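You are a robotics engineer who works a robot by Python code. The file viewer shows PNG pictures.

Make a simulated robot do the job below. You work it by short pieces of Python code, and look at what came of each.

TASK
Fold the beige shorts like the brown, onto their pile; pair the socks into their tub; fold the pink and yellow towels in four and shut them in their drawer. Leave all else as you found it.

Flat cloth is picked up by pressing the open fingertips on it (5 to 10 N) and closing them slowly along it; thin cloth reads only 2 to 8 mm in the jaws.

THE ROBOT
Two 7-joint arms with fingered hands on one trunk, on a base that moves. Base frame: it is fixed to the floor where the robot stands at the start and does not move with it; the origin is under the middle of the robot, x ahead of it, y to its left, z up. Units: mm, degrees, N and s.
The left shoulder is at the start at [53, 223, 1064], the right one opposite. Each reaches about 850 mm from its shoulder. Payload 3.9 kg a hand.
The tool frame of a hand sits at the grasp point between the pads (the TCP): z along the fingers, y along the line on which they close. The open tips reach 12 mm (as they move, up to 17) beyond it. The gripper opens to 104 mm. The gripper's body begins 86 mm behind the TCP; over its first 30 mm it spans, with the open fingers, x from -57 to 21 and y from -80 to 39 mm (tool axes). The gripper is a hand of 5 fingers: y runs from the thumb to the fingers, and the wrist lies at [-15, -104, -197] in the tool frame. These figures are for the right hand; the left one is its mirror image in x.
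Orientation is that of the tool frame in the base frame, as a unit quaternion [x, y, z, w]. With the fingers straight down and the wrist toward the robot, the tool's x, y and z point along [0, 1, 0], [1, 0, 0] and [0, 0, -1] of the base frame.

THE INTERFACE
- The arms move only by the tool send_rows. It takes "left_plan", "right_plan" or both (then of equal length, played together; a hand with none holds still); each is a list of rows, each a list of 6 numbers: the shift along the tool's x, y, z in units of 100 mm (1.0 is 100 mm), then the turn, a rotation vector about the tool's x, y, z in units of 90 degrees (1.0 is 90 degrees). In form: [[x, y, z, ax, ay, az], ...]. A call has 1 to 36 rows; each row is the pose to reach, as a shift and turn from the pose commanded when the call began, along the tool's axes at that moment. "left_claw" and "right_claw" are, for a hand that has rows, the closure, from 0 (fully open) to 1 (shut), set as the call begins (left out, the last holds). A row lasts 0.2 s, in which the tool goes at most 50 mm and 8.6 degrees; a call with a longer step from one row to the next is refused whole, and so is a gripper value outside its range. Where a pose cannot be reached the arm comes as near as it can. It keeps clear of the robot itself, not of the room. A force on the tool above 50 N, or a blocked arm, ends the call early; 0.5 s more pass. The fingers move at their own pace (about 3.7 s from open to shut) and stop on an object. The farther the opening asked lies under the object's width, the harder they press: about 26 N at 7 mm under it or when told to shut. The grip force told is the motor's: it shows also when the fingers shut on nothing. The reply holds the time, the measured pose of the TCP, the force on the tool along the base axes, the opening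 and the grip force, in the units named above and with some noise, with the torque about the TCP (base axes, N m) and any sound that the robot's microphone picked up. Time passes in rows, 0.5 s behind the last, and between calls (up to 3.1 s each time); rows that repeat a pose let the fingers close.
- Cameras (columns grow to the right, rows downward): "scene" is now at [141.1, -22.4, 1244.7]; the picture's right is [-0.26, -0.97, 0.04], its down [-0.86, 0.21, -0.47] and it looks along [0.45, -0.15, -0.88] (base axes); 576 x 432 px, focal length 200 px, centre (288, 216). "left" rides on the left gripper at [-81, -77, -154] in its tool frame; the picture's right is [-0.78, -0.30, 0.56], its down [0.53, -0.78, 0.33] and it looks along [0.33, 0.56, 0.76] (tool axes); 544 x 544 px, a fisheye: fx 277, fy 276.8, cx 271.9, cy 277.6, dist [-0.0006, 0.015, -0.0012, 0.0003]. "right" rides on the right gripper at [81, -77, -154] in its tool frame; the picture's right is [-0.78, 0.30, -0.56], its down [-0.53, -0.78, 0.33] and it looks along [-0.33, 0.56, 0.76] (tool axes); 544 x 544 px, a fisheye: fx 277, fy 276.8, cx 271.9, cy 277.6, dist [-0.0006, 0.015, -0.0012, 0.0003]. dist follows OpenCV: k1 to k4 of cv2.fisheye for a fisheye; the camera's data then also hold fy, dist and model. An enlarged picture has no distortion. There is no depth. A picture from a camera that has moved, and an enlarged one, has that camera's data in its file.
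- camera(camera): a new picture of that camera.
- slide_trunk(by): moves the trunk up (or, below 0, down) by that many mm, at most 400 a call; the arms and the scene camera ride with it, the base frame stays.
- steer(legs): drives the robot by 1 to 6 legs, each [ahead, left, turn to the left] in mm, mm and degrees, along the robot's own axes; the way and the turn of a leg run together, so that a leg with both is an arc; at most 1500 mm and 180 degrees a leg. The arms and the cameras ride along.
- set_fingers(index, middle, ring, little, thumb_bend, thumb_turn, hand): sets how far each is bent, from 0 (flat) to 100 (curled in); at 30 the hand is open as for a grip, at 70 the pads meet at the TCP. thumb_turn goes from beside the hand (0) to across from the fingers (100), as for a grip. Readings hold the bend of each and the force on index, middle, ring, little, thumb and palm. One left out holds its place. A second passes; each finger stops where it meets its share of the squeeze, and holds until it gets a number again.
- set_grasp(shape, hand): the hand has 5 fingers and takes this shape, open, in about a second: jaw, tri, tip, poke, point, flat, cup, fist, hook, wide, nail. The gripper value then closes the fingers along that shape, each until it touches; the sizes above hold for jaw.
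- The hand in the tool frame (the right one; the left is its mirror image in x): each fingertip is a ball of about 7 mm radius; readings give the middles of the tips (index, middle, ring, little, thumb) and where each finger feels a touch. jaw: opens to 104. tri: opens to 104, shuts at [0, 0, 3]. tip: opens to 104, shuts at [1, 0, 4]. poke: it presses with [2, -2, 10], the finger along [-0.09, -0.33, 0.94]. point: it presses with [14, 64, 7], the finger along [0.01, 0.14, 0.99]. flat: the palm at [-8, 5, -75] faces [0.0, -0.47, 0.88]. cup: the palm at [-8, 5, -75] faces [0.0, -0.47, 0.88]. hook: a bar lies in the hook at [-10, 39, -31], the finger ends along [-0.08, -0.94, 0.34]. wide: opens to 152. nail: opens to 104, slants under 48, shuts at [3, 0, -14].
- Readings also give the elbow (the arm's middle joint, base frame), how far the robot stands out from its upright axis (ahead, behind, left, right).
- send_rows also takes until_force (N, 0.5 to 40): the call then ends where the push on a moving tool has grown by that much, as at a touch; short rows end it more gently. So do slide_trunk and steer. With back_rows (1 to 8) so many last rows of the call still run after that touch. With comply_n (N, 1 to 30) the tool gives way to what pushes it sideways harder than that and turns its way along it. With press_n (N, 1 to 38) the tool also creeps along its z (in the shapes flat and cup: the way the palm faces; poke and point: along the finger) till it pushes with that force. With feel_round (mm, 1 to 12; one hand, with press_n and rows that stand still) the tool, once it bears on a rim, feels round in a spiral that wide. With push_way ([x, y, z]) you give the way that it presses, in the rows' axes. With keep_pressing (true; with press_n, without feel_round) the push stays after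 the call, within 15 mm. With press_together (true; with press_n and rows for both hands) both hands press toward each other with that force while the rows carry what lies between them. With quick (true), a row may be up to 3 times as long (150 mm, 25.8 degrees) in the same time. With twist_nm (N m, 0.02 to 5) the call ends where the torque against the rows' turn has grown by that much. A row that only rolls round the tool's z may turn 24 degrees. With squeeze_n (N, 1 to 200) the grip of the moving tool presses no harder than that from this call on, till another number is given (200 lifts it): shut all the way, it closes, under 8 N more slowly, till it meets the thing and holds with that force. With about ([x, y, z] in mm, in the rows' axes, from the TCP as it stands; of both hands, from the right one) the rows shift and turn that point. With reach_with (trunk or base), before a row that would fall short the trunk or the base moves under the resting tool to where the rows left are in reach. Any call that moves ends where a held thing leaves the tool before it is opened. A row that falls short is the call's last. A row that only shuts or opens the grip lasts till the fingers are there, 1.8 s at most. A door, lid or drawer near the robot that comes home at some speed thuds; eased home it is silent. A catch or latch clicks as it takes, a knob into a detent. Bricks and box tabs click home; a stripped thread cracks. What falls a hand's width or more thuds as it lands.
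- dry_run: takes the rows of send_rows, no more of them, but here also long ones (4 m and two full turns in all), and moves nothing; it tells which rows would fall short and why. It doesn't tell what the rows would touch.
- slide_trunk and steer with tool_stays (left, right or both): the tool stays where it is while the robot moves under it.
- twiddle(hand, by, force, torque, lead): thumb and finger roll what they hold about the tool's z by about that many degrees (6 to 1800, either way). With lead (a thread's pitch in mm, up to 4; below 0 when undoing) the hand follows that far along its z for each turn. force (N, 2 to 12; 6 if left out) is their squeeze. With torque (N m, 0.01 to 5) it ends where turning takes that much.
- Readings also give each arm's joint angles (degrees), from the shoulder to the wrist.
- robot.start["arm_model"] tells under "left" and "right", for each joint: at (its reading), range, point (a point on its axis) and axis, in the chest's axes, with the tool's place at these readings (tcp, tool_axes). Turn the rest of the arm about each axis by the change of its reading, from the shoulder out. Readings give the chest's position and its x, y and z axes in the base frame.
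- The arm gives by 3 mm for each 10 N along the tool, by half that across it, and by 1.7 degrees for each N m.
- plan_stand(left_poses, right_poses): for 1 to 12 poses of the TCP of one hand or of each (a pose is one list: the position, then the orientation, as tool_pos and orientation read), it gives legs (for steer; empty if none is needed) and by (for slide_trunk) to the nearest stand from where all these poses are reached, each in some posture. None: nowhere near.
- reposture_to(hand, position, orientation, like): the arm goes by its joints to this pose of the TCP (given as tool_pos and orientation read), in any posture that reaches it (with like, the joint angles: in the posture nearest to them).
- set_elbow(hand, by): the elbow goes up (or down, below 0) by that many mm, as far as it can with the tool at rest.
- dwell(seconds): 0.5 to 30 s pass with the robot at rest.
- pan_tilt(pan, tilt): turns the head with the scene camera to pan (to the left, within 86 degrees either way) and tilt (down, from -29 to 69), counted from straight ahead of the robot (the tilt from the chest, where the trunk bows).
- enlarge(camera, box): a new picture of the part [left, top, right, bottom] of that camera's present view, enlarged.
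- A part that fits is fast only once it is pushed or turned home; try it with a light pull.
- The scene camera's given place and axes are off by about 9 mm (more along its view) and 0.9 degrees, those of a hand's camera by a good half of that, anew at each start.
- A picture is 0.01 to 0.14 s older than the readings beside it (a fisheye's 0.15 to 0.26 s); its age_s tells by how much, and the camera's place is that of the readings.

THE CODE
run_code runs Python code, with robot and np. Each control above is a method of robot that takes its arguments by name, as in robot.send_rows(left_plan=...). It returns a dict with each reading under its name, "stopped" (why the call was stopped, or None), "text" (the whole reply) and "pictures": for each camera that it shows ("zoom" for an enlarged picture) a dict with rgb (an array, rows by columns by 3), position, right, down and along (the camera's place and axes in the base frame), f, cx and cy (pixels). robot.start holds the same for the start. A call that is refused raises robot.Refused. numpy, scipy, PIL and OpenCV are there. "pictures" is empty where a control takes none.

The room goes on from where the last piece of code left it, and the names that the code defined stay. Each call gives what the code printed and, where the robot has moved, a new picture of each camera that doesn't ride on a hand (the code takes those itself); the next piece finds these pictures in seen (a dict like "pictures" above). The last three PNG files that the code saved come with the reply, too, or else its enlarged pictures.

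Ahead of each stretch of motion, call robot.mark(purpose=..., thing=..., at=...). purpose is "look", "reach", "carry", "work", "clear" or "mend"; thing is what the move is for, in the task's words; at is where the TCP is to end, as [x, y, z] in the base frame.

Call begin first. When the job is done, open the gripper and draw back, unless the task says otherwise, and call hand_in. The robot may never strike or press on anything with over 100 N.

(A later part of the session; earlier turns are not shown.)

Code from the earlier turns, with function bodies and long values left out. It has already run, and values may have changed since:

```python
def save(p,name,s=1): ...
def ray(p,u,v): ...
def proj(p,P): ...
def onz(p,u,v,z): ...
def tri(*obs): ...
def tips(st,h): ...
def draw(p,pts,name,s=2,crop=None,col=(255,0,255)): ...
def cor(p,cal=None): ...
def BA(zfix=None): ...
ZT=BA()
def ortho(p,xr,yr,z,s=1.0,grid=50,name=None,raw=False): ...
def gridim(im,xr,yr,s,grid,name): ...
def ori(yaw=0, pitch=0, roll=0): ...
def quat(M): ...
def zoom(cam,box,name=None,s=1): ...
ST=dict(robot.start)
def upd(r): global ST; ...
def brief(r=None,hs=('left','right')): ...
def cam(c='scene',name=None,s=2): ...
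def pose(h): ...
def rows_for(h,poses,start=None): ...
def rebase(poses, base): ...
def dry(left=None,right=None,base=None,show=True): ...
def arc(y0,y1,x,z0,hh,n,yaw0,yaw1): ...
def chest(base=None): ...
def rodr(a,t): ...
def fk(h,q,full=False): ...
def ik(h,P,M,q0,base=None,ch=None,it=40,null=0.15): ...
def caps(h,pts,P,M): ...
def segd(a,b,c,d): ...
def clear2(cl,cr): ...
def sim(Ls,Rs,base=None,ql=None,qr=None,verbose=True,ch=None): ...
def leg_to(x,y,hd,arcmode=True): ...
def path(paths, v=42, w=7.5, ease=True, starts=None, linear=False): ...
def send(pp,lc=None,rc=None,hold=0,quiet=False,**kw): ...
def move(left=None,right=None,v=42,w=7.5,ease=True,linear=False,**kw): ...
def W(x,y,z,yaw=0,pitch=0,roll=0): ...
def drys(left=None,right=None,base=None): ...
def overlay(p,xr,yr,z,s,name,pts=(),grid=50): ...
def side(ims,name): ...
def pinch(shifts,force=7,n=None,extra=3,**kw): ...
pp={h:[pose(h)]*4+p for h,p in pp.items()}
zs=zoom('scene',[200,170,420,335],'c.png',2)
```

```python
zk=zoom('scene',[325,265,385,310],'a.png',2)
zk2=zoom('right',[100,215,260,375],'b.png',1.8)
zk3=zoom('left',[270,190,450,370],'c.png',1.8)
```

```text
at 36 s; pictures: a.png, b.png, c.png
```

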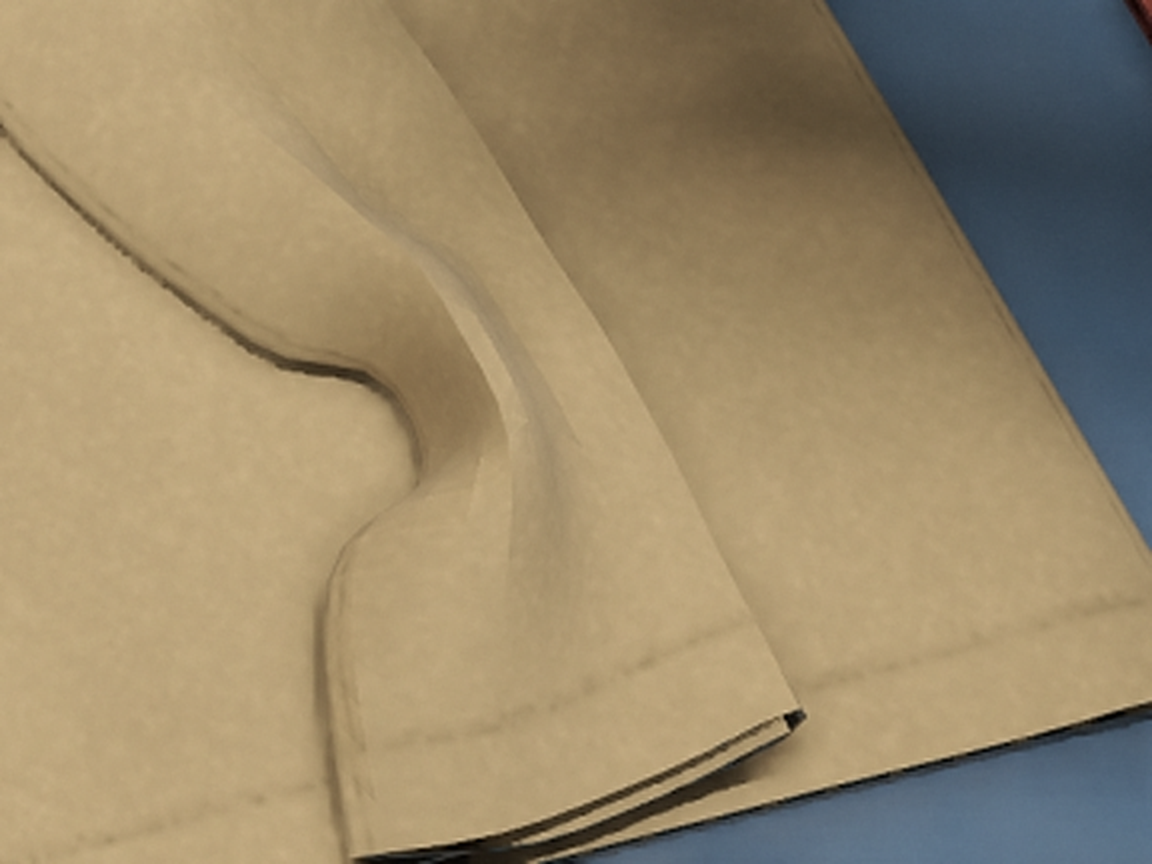

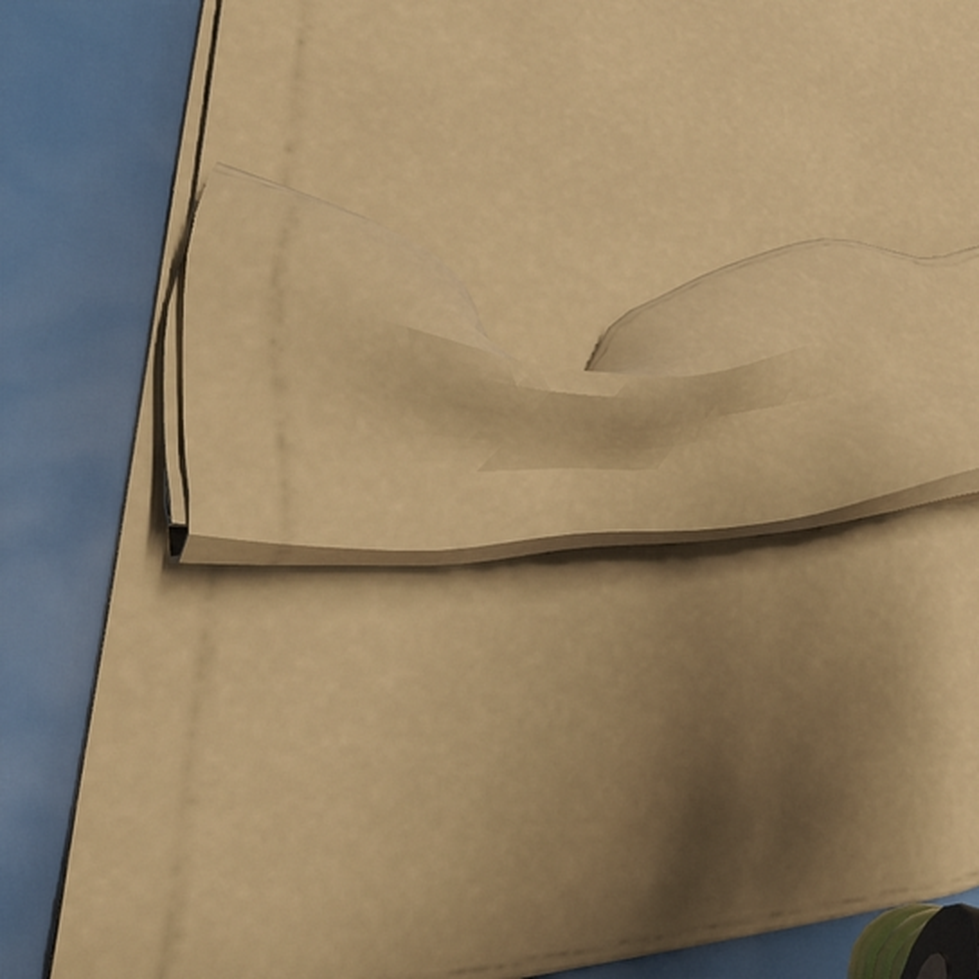

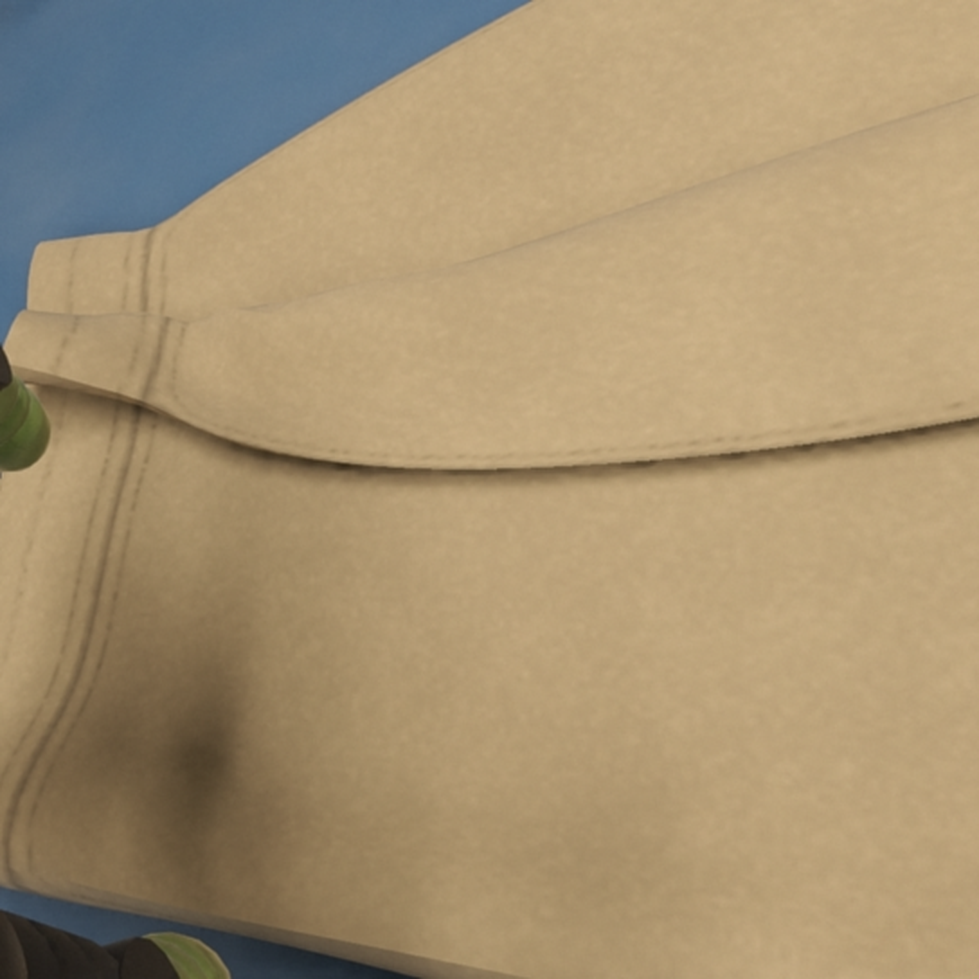

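```python
print('flap corner',tri((cor(zk),355/2,856/2),(cor(zk2),217/1.8,163/1.8)))
print('crease end',tri((cor(zk),803/2,713/2),(cor(zk2),183/1.8,540/1.8)))
print('ridge',tri((cor(zk),505/2,390/2),(cor(zk2),570/1.8,385/1.8)))
def at_tip(tip,M,local): return (np.array(tip,float)-M@np.array(local,float),M)
Mr=ori(90,-15); loc=[-11,43,4]
Lh=W(695,316,845,-15)
Rs=[at_tip([572,195,880],Mr,loc),at_tip([572,195,836],Mr,loc),at_tip([572,40,836],Mr,loc)]
print(sim([Lh]*3,Rs)); drys([Lh]*3,Rs)
```

```text
flap corner (array([501. , 195.4, 835.3]), [1.4, 1.4])
crease end (array([505.6, 122.4, 841.7]), [1.7, 1.7])
ridge (array([559.8, 153.7, 855.3]), [0.8, 0.8])
0 l e0 q[29, 14, -67, 108, -1, -89, 65] el[555, 652, 983] r e0 q[44, 63, -69, 126, 76, -69, -43] el[371, -116, 1147]  clr 30
1 l e0 q[24, 11, -62, 108, -5, -89, 59] el[530, 644, 969] r e0 q[36, 60, -67, 122, 71, -66, -46] el[365, -107, 1122]  clr 43
2 l e0 q[21, 10, -59, 108, -7, -89, 55] el[516, 638, 962] r e0 q[29, 75, -55, 107, 91, -64, -78] el[306, -134, 1177]  clr 188
(np.float64(0.0), np.float64(17.6), np.float64(30.0))
every row is in reach
at 36 s; pictures: scene
```

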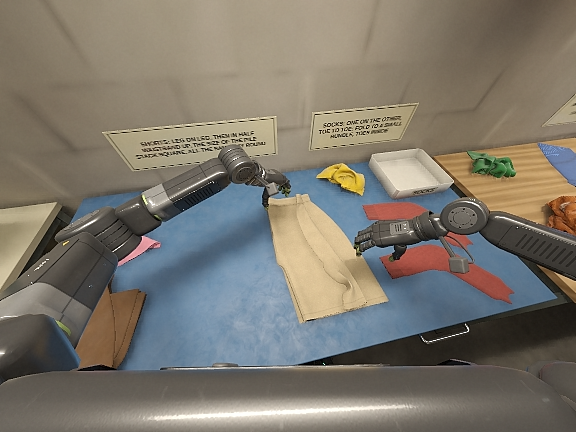

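```python
robot.mark(purpose="mend", thing="beige shorts: hold down, and turn out the folded-back edge", at=[695,316,836])
Rs0=at_tip([562,195,868],Mr,loc)
r=move(left=[W(740,320,905,-28),W(698,316,852,-20)],right=[at_tip([575,170,905],ori(82,-10),loc),Rs0])
def press(hs,force=6,d=6,n=6,**kw):
    pp={h:[(pose(h)[0]+[0,0,-d*min(1,(i+1)/2)],pose(h)[1]) for i in range(n)] for h in hs}
    return send(pp,press_n=force,**kw)
r=press(['left'],7,8,7)
print(tips(ST,'left').round(1)); print(tips(ST,'right').round(1))
pl=cam('left','b.png',1.6); pr=cam('right','c.png',1.6)
```

```text
t 39.0 stopped None base [334.6, 405.3, -10.3] chest [305.8, 408.6, 1262.4]
  left [698.0, 315.1, 853.0] F [-0.2, 0.1, -0.1] gap 71.4 grip 0.1 ff [0.1, 0.0, 0.1, 0.0, 0.0, 0.1] q [40, 18, -77, 109, 8, -86, 70]
  right [551.7, 154.9, 883.1] F [0.2, 0.1, -0.7] gap 71.6 grip 0.0 ff [0.0, 0.1, 0.0, 0.0, 0.0, 0.1] q [50, 64, -79, 127, 76, -63, -42]
   ["left joints allow a turn about the tool's z of: [230.0, -50.0]", "right joints allow a turn about the tool's z of: [70.0, -130.0]"]
t 40.9 stopped None base [334.6, 405.3, -10.3] chest [305.0, 409.0, 1262.4]
  left [698.8, 314.4, 834.8] F [-0.1, 0.5, 8.1] gap 71.5 grip 0.1 ff [0.0, 0.0, 0.0, 0.0, 0.0, 0.1] q [38, 18, -78, 107, 6, -83, 71]
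   ['left_mean force: [-0.26, -0.06, 4.73]', 'right_mean force: [0.09, 0.02, -0.53]', "left joints allow a turn about the tool's z of: [230.0, -50.0]"]
   off left [  0.8  -0.7 -10.2]
[[737.5 293.7 830.9]
 [742.7 309.8 831.7]
 [750.1 326.2 833.5]
 [755.4 339.3 848.3]
 [656.7 329.6 831.4]]
[[545.8 197.1 867.9]
 [562.4 196.1 868.8]
 [578.9 197.3 872.9]
 [594.4 202.4 884.2]
 [550.8 110.5 891.9]]
at 41 s; pictures: scene, b.png, c.png
```

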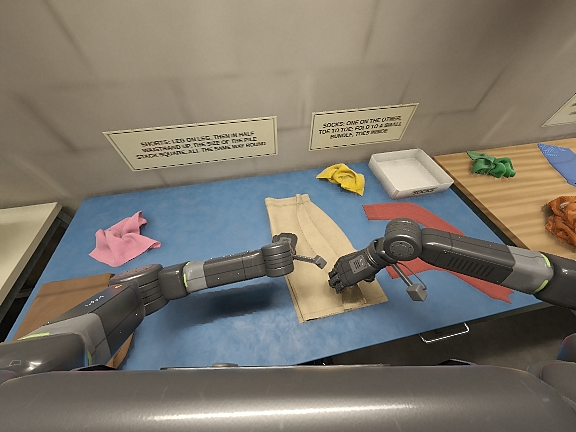

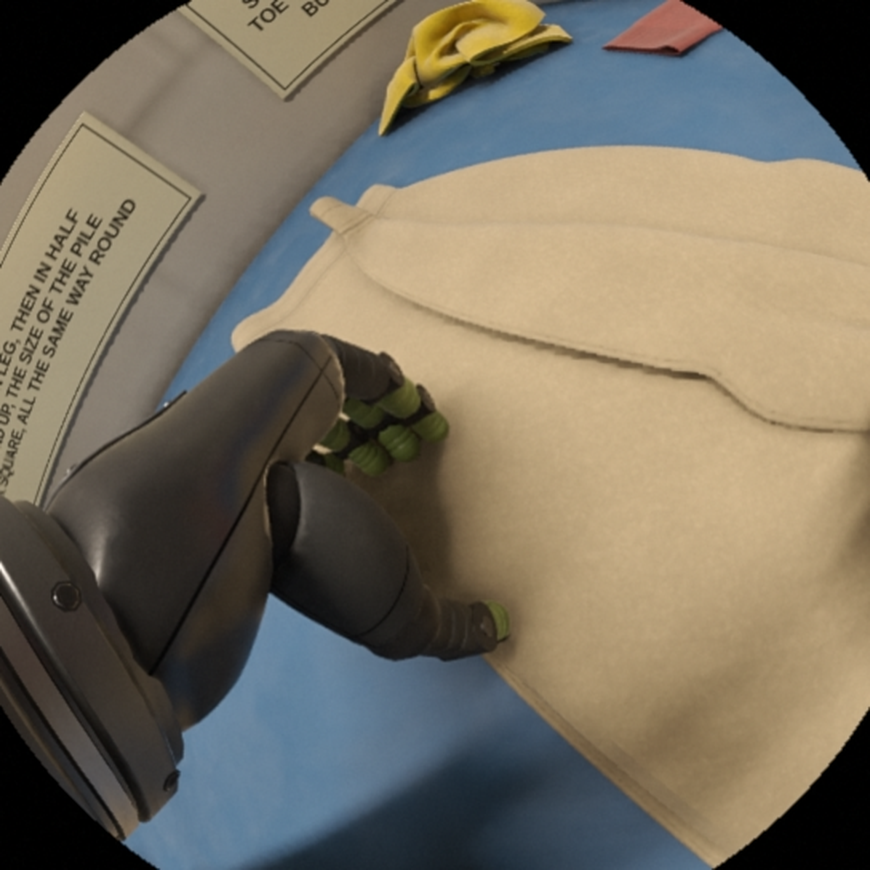

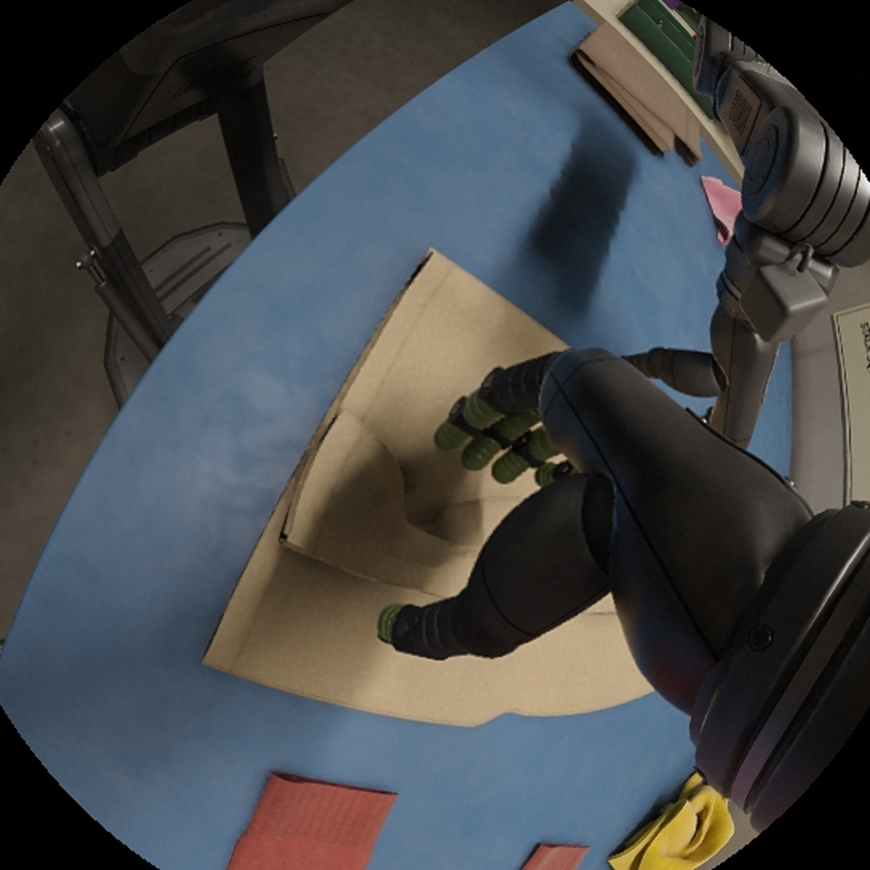

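```python
robot.mark(purpose="mend", thing="beige shorts: turn out the folded-back edge", at=[552,60,850])
r=move(right=[at_tip([564,195,845],Mr,loc),at_tip([564,180,835.5],Mr,loc),at_tip([564,100,835.5],Mr,loc)],v=14)
print(tips(ST,'right').round(1))
pl=cam('left','b.png',1.6); pr=cam('right','c.png',1.6); zs=zoom('scene',[240,180,420,335],'a.png',1.6)
```

```text
t 43.6 stopped None base [334.6, 405.3, -10.3] chest [305.2, 408.4, 1262.4]
  right [553.3, 59.2, 851.3] F [-0.1, 0.9, 0.1] gap 71.8 grip 0.1 ff [0.1, 0.0, 0.0, 0.1, 0.0, 0.0] q [46, 73, -78, 116, 86, -58, -64]
   ["right joints allow a turn about the tool's z of: [150.0, -180.0]"]
[[547.5 100.9 835.4]
 [564.2 100.2 836.8]
 [580.6 101.4 840.4]
 [596.1 106.7 851.6]
 [553.3  14.6 860.4]]
at 44 s; pictures: scene, b.png, c.png, a.png
```

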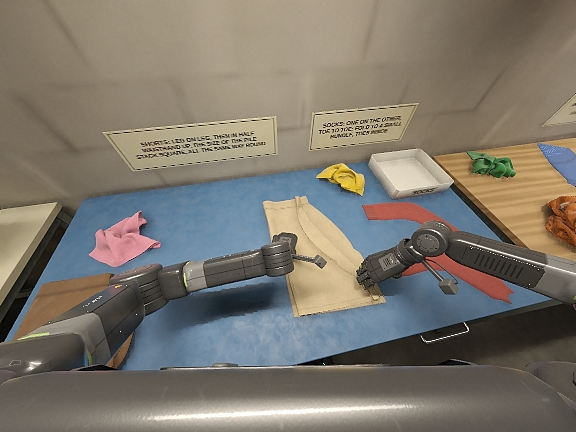

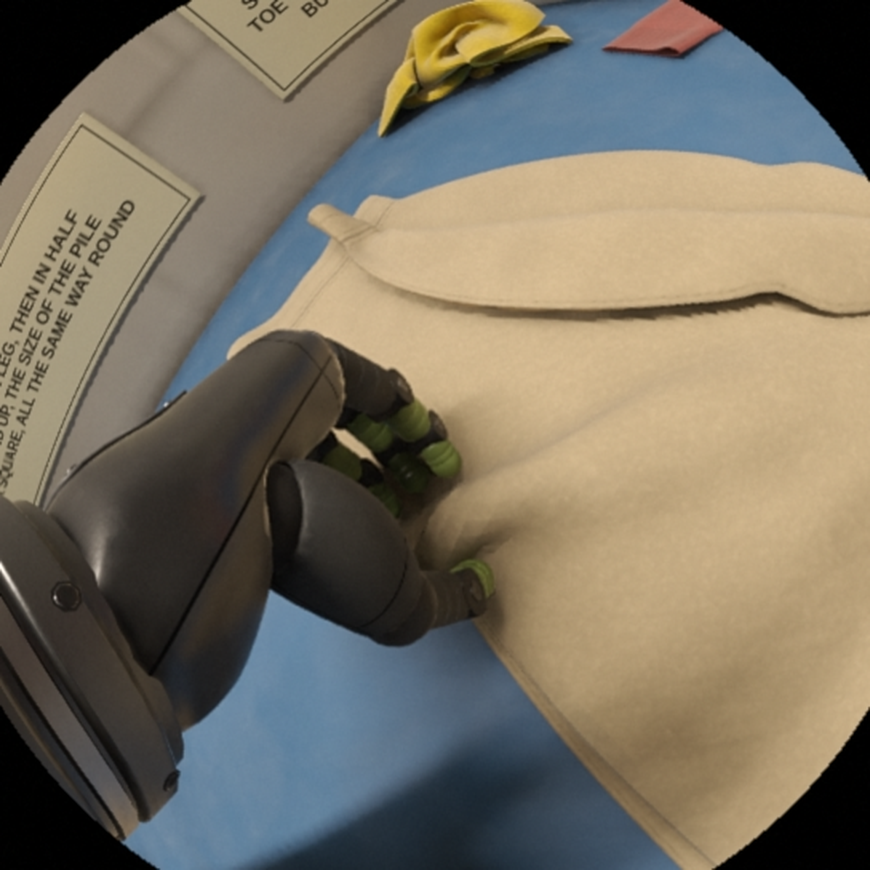

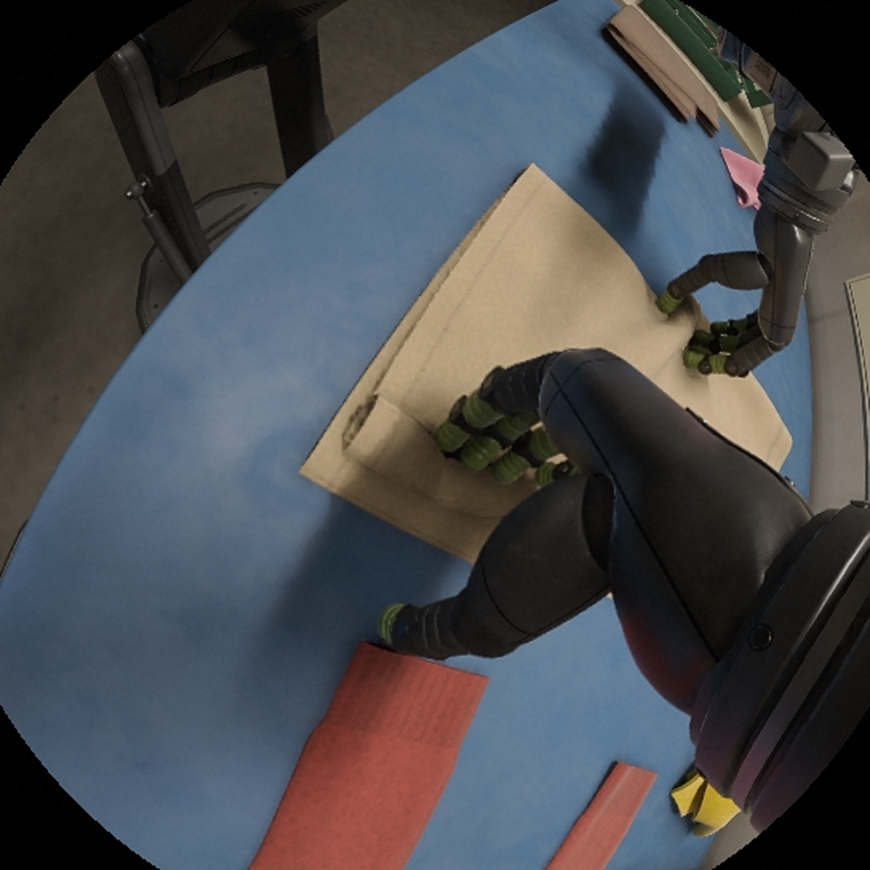

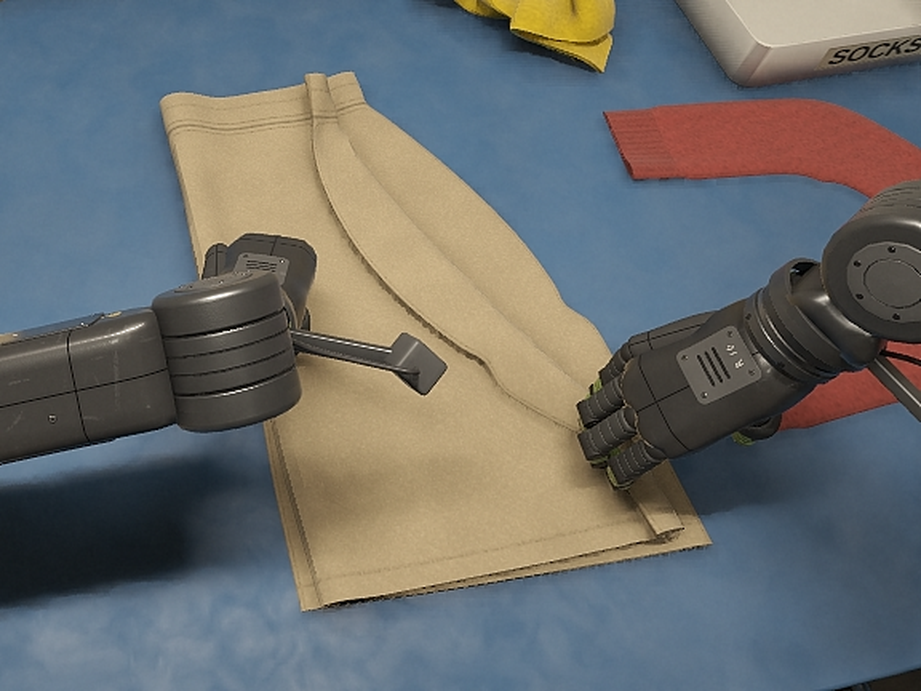

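```python
print(r['text'])
ortho(zs,(440,1040),(-20,460),ZT+8,1.6,50,'a.png')
```

```text
time: 43.6
left_tool_pos: [699.6, 313.7, 835.1]
left_orientation: [0.82, 0.573, 0.0, 0.003]
left_wrist_force: [1.6, -1.8, 7.4]
left_moment: [0.02, -0.13, 0.02]
left_finger_gap: 38.8
left_grip_force: 0.5
left_shape: jaw
left_bend: [57.0, 55.0, 61.0, 61.0, 55.0, 100.0]
left_finger forces: [0.1, 0.1, 0.1, 0.0, 0.0, 0.0]
left_fingertips: [[-6.4, 23.8, 4.1], [10.8, 26.8, 3.9], [26.8, 18.6, 0.8], [42.6, 20.8, -11.6], [0.3, -27.4, 2.4]]
left_joint angles: [38.0, 18.3, -78.0, 106.6, 6.0, -83.0, 70.9]
left_elbow: [596.0, 669.0, 1015.0]
right_tool_pos: [553.3, 59.2, 851.3]
right_orientation: [-0.002, 0.991, -0.132, -0.001]
right_wrist_force: [-0.1, 0.9, 0.1]
right_moment: [0.05, 0.01, 0.0]
right_finger_gap: 71.8
right_grip_force: 0.1
right_shape: jaw
right_bend: [42.0, 42.0, 42.0, 42.0, 43.0, 99.0]
right_finger forces: [0.1, 0.0, 0.0, 0.1, 0.0, 0.0]
right_fingertips: [[5.6, 44.4, 4.4], [-11.1, 43.3, 3.3], [-27.5, 43.5, -0.6], [-43.0, 45.6, -12.8], [0.2, -45.4, 2.9]]
right_joint angles: [46.0, 73.2, -77.6, 115.6, 85.9, -57.8, -64.5]
right_elbow: [331.0, -134.0, 1187.0]
right joints allow a turn about the tool's z of: [150.0, -180.0]
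trunk travel left (down, up): [-377.0, 15.0]
robot x, y, heading: [334.6, 405.3, -10.3]
stands out: [440.0, 310.0, 370.0, 600.0]
chest position: [305.2, 408.4, 1262.4]
chest axes: [[0.9832, -0.1826, -0.0014], [0.1826, 0.9832, 0.0015], [0.0011, -0.0018, 1.0]]
head pan, tilt: [-0.1, 51.9]
at 44 s; pictures: a.png
```

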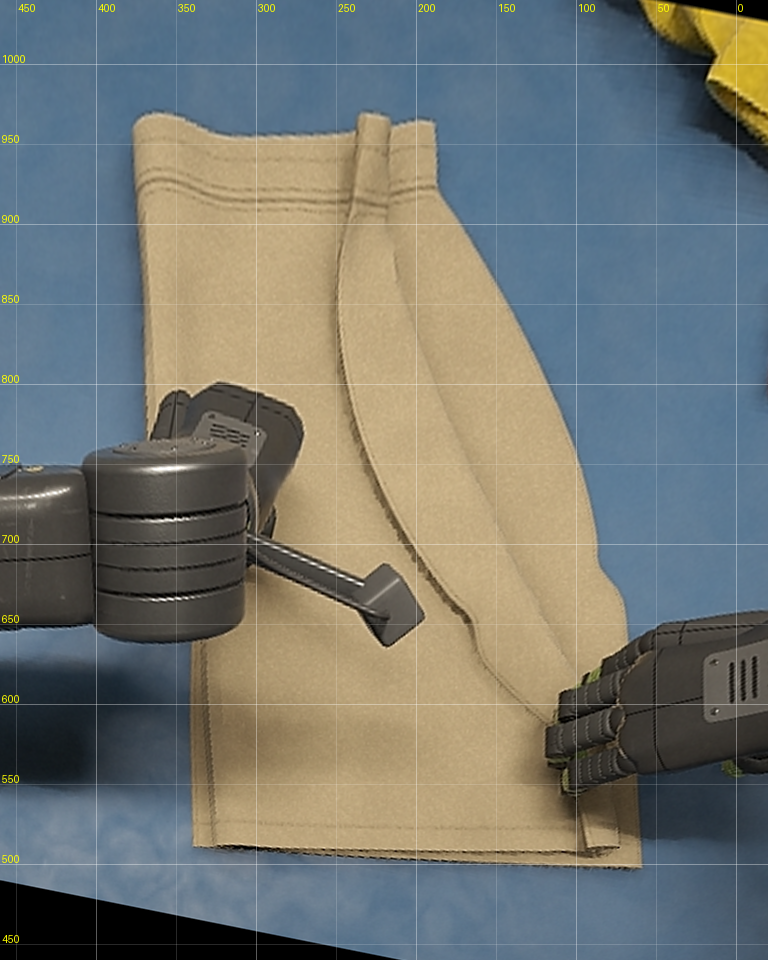

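```python
robot.mark(purpose="mend", thing="beige shorts: turn out the folded-back edge", at=[600,25,850])
r=move(right=[at_tip([566,62,835],Mr,loc),at_tip([600,58,835],Mr,loc)],v=14,lc=None)
brief(r,['left'])
pl=cam('left','b.png',1.6); pr=cam('right','c.png',1.6); zs=zoom('scene',[240,180,420,335],'a.png',1.6)
```

```text
t 45.4 stopped None base [334.6, 405.3, -10.3] chest [305.4, 408.1, 1262.4]
  right [589.4, 16.6, 849.2] F [-0.2, 0.1, -0.6] gap 73.2 grip 0.1 ff [0.0, 0.0, 0.1, 0.0, 0.0, 0.0] q [48, 71, -75, 105, 92, -61, -74]
   ["right joints allow a turn about the tool's z of: [160.0, -170.0]"]
t 45.4 stopped None base [334.6, 405.3, -10.3] chest [305.4, 408.1, 1262.4]
  left [699.6, 313.7, 835.1] F [1.4, -1.8, 7.6] gap 38.8 grip 0.3 ff [0.0, 0.1, 0.1, 0.0, 0.1, 0.0] q [38, 18, -78, 107, 6, -83, 71]
   ["right joints allow a turn about the tool's z of: [160.0, -170.0]"]
at 45 s; pictures: scene, b.png, c.png, a.png
```

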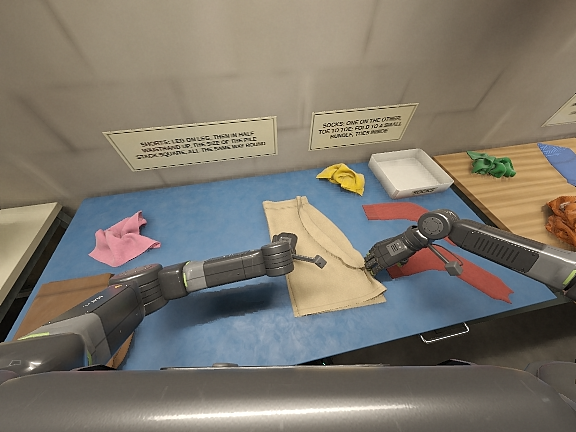

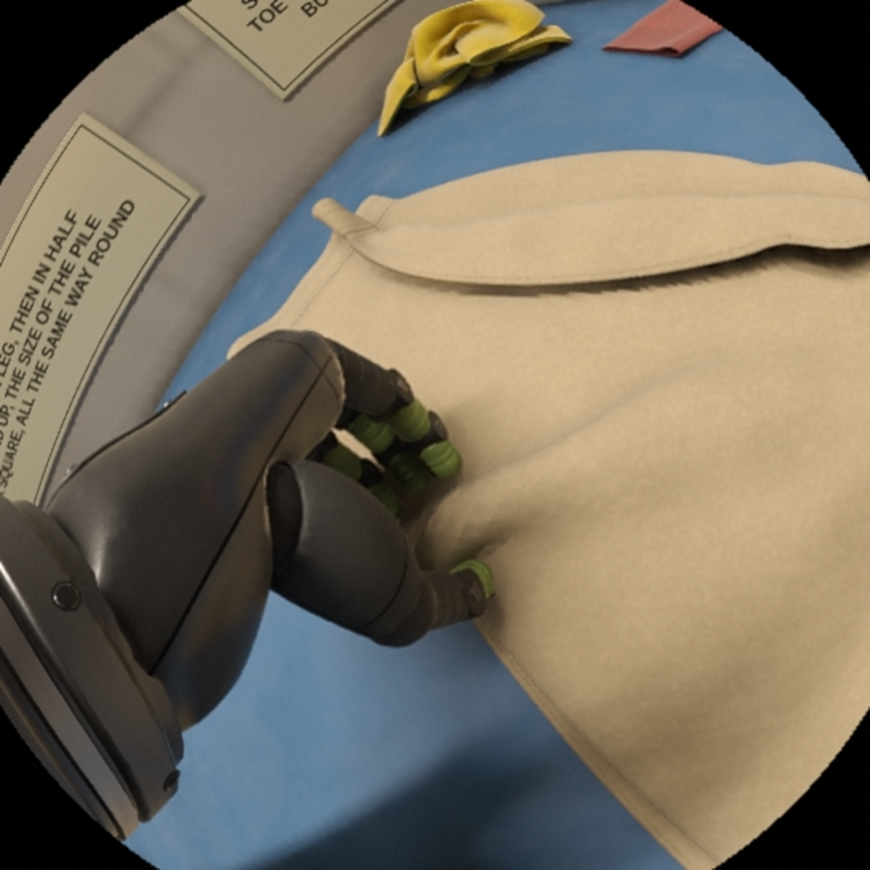

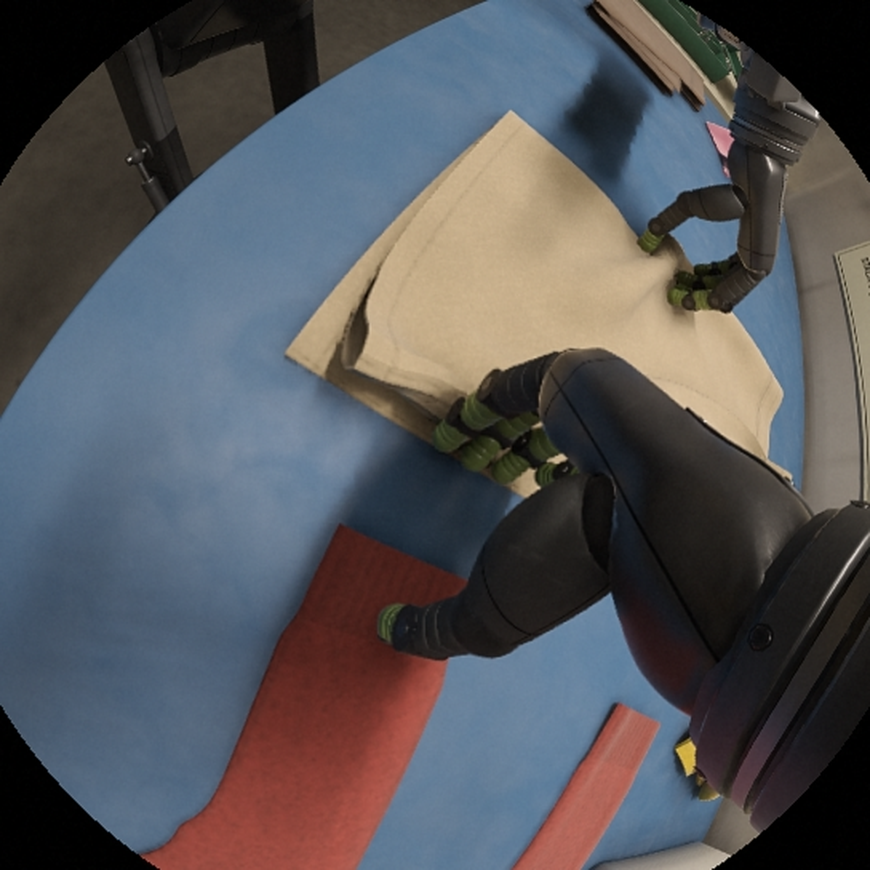

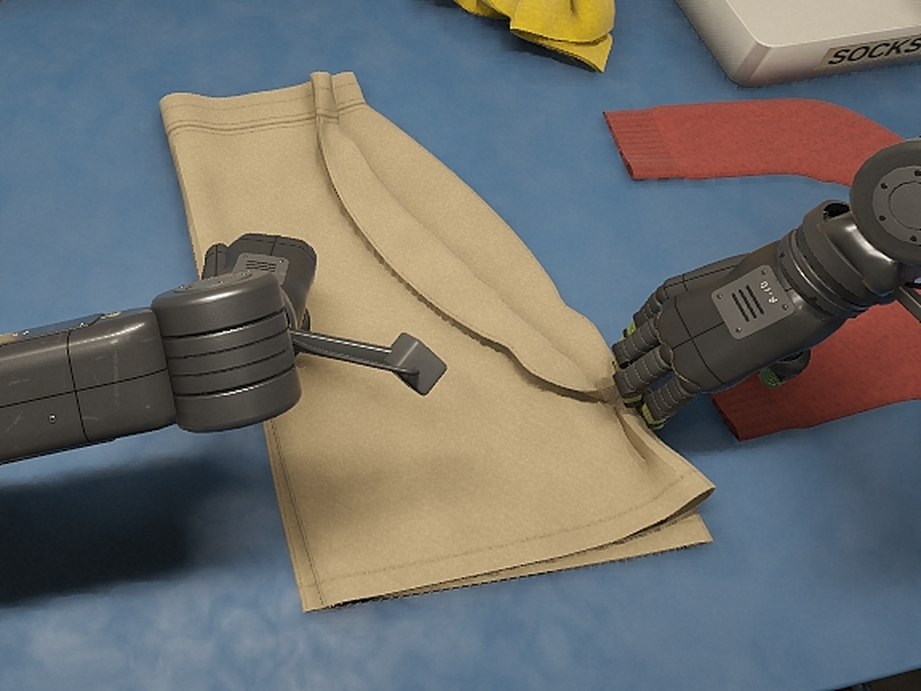

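```python
side([ortho(zs,(440,1040),(-20,460),ZT+10,1.4,50),ortho(pl,(440,1040),(-20,460),ZT+10,1.4,50)],'a.png')
```

```text
at 45 s; pictures: a.png
```

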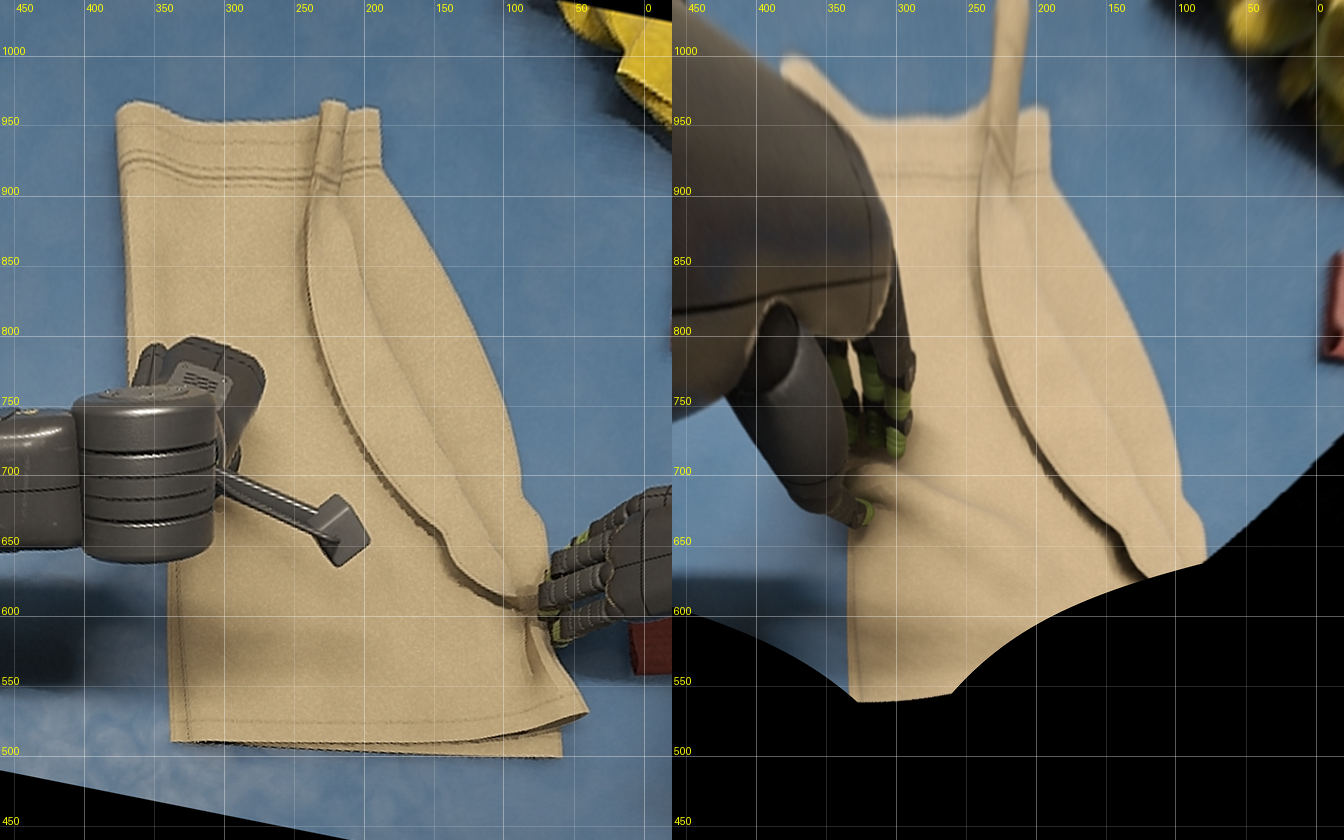

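```python
Mr2=ori(98,-12)
wp=[at_tip([605,50,868],Mr,loc),at_tip([690,190,872],Mr2,loc),at_tip([702,224,850],Mr2,loc)]
wq=[at_tip([702,212,835],Mr2,loc),at_tip([705,68,835],Mr2,loc)]
print(sim([pose('left')]*5,wp+wq)); drys(None,wp+wq)
robot.mark(purpose="mend", thing="beige shorts: turn out the folded-back edge", at=[712,28,846])
p1=path({'right':wp},v=35)['right']; p2=path({'right':wq},v=15,starts={'right':wp[-1]})['right']
r=send({'right':p1+p2}); brief(r,['left'])
pl=cam('left','b.png',1.6); pr=cam('right','c.png',1.6); zs=zoom('scene',[240,180,420,335],'a.png',1.6)
```

```text
0 l e0 q[29, 15, -68, 106, 1, -83, 61] el[556, 660, 986] r e0 q[41, 72, -61, 106, 93, -69, -74] el[331, -133, 1178]  clr 179
1 l e0 q[25, 14, -63, 106, -2, -83, 56] el[536, 654, 974] r e0 q[52, 46, -67, 97, 87, -77, -65] el[453, -72, 1120]  clr 81
2 l e0 q[23, 12, -61, 106, -3, -83, 54] el[526, 650, 968] r e0 q[52, 40, -69, 94, 83, -75, -63] el[473, -50, 1105]  clr 51
3 l e0 q[22, 12, -60, 106, -4, -83, 52] el[521, 648, 966] r e0 q[50, 41, -68, 92, 83, -74, -67] el[466, -50, 1100]  clr 61
4 l e0 q[21, 12, -59, 106, -4, -83, 52] el[519, 647, 965] r e0 q[48, 50, -61, 79, 91, -79, -89] el[430, -84, 1120]  clr 196
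(np.float64(0.0), np.float64(31.5), np.float64(51.0))
every row is in reach
t 50.2 stopped None base [334.6, 405.3, -10.3] chest [306.0, 408.2, 1263.0]
  right [699.5, 26.2, 848.3] F [-0.2, 0.3, -0.6] gap 73.2 grip 0.1 ff [0.0, 0.1, 0.0, 0.1, 0.0, 0.0] q [56, 52, -74, 79, 98, -73, -89]
   ["right joints allow a turn about the tool's z of: [180.0, -120.0]"]
t 50.2 stopped None base [334.6, 405.3, -10.3] chest [306.0, 408.2, 1263.0]
  left [699.9, 313.5, 835.1] F [0.9, -1.0, 7.6] gap 38.8 grip 0.4 ff [0.0, 0.0, 0.0, 0.0, 0.0, 0.0] q [38, 18, -78, 107, 6, -83, 71]
   ["right joints allow a turn about the tool's z of: [180.0, -120.0]"]
at 50 s; pictures: scene, b.png, c.png, a.png
```

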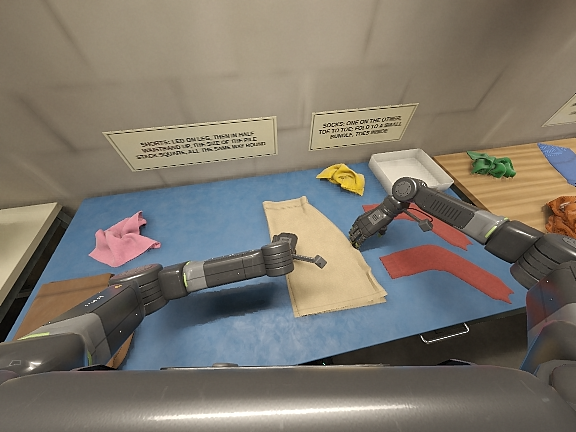

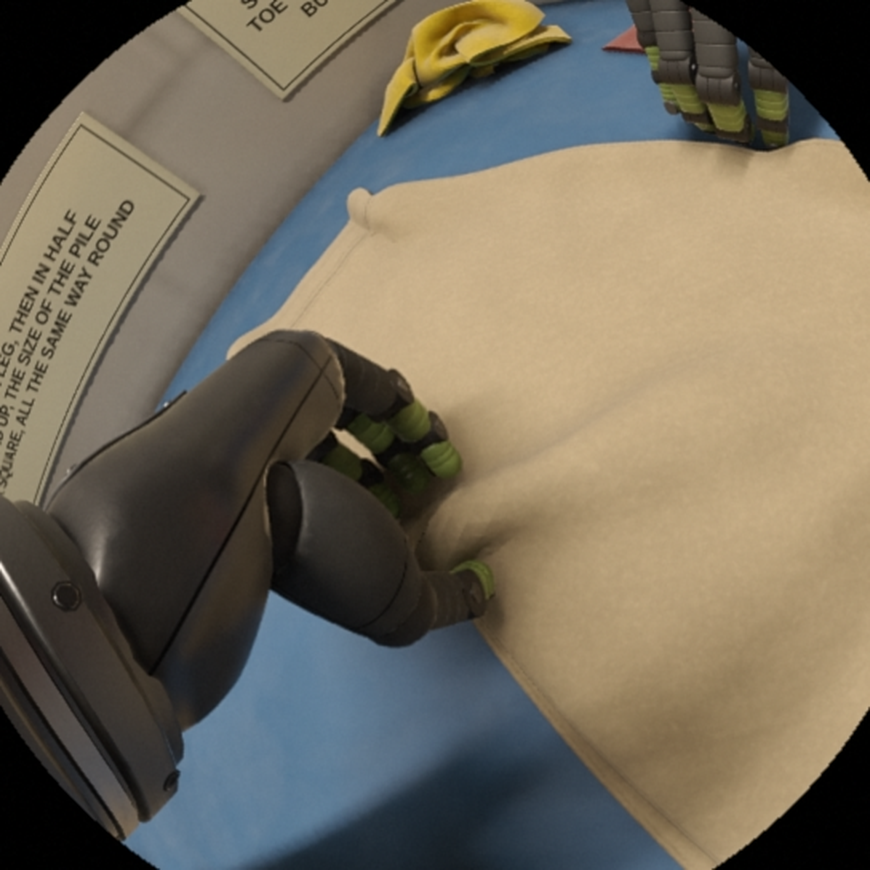

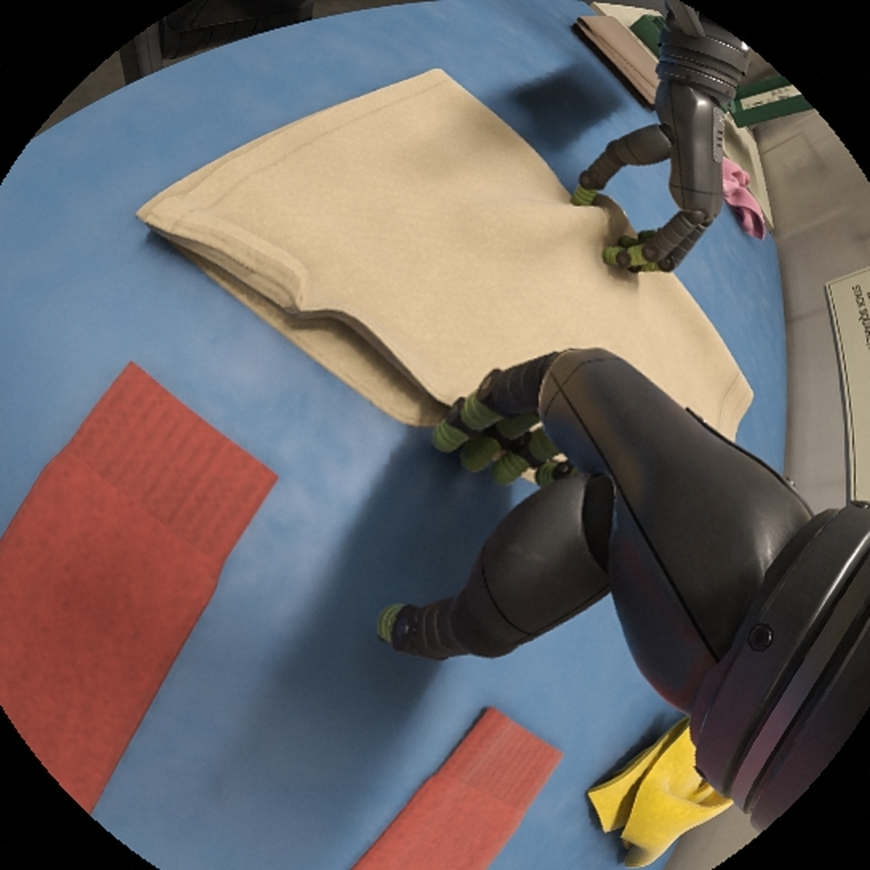

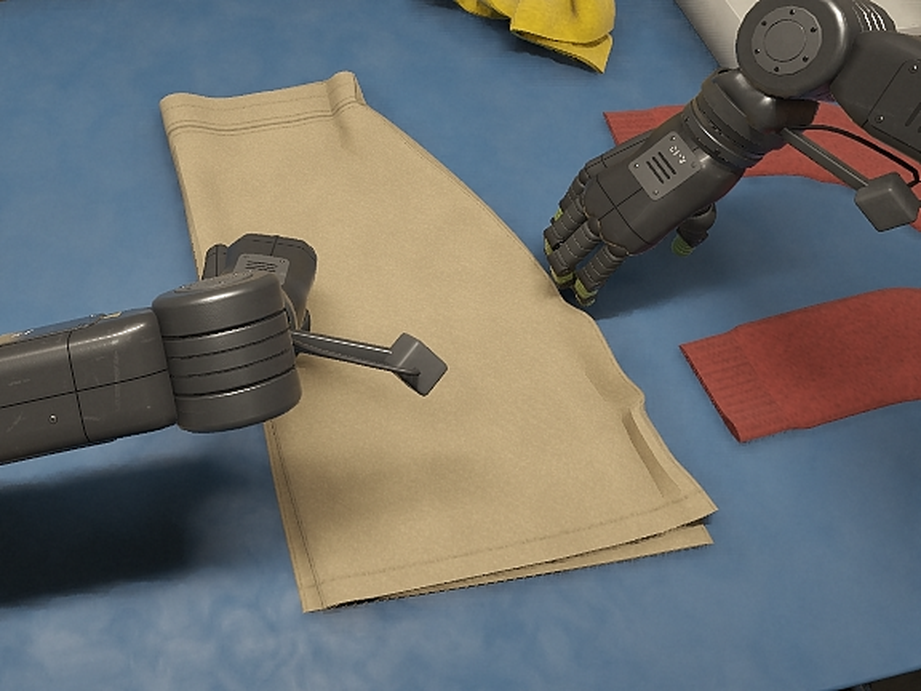

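```python
ortho(zs,(440,1040),(-20,460),ZT+8,1.4,50,'a.png')
wp=[W(700,45,885,75,-6),W(700,105,885,35),W(700,124,852,16)]
print(sim([pose('left')]*3,wp)); drys(None,wp)
robot.mark(purpose="reach", thing="beige shorts, outer end of the cross fold", at=[700,124,835])
r=move(right=wp,rc=0.3)
r=press(['right'],7,8,6,rc=0.3)
pl=cam('left','b.png',1.6); pr=cam('right','c.png',1.6)
```

```text
0 l e0 q[29, 15, -68, 106, 1, -83, 61] el[556, 660, 986] r e0 q[45, 56, -56, 88, 95, -69, -66] el[399, -103, 1133]  clr 185
1 l e0 q[25, 13, -63, 106, -2, -83, 56] el[536, 654, 974] r e0 q[33, 60, -53, 110, 64, -47, -5] el[358, -108, 1122]  clr 91
2 l e0 q[23, 12, -61, 106, -4, -83, 54] el[526, 650, 969] r e0 q[25, 54, -51, 113, 37, -52, 27] el[354, -87, 1083]  clr 30
(np.float64(0.0), np.float64(31.2), np.float64(30.0))
every row is in reach
t 53.5 stopped None base [334.6, 405.3, -10.3] chest [305.6, 408.5, 1262.7]
  right [699.5, 124.3, 851.6] F [0.1, 0.0, -0.3] gap 73.2 grip 0.1 ff [0.1, 0.0, 0.0, 0.1, 0.0, 0.0] q [38, 58, -68, 113, 35, -47, 37]
   ["right joints allow a turn about the tool's z of: [90.0, -200.0]"]
t 55.3 stopped None base [334.6, 405.3, -10.3] chest [304.9, 409.1, 1262.7]
  right [700.6, 124.6, 833.9] F [-0.3, -0.3, 7.5] gap 73.8 grip 0.0 ff [0.0, 0.1, 0.1, 0.1, 0.0, 0.1] q [36, 57, -68, 111, 33, -44, 37]
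   ['left_mean force: [1.56, -1.77, 7.3]', 'right_mean force: [-0.27, -0.2, 4.77]', "right joints allow a turn about the tool's z of: [90.0, -200.0]"]
   off right [ 1.1  0.3 -9.7]
at 55 s; pictures: scene, a.png, b.png, c.png
```

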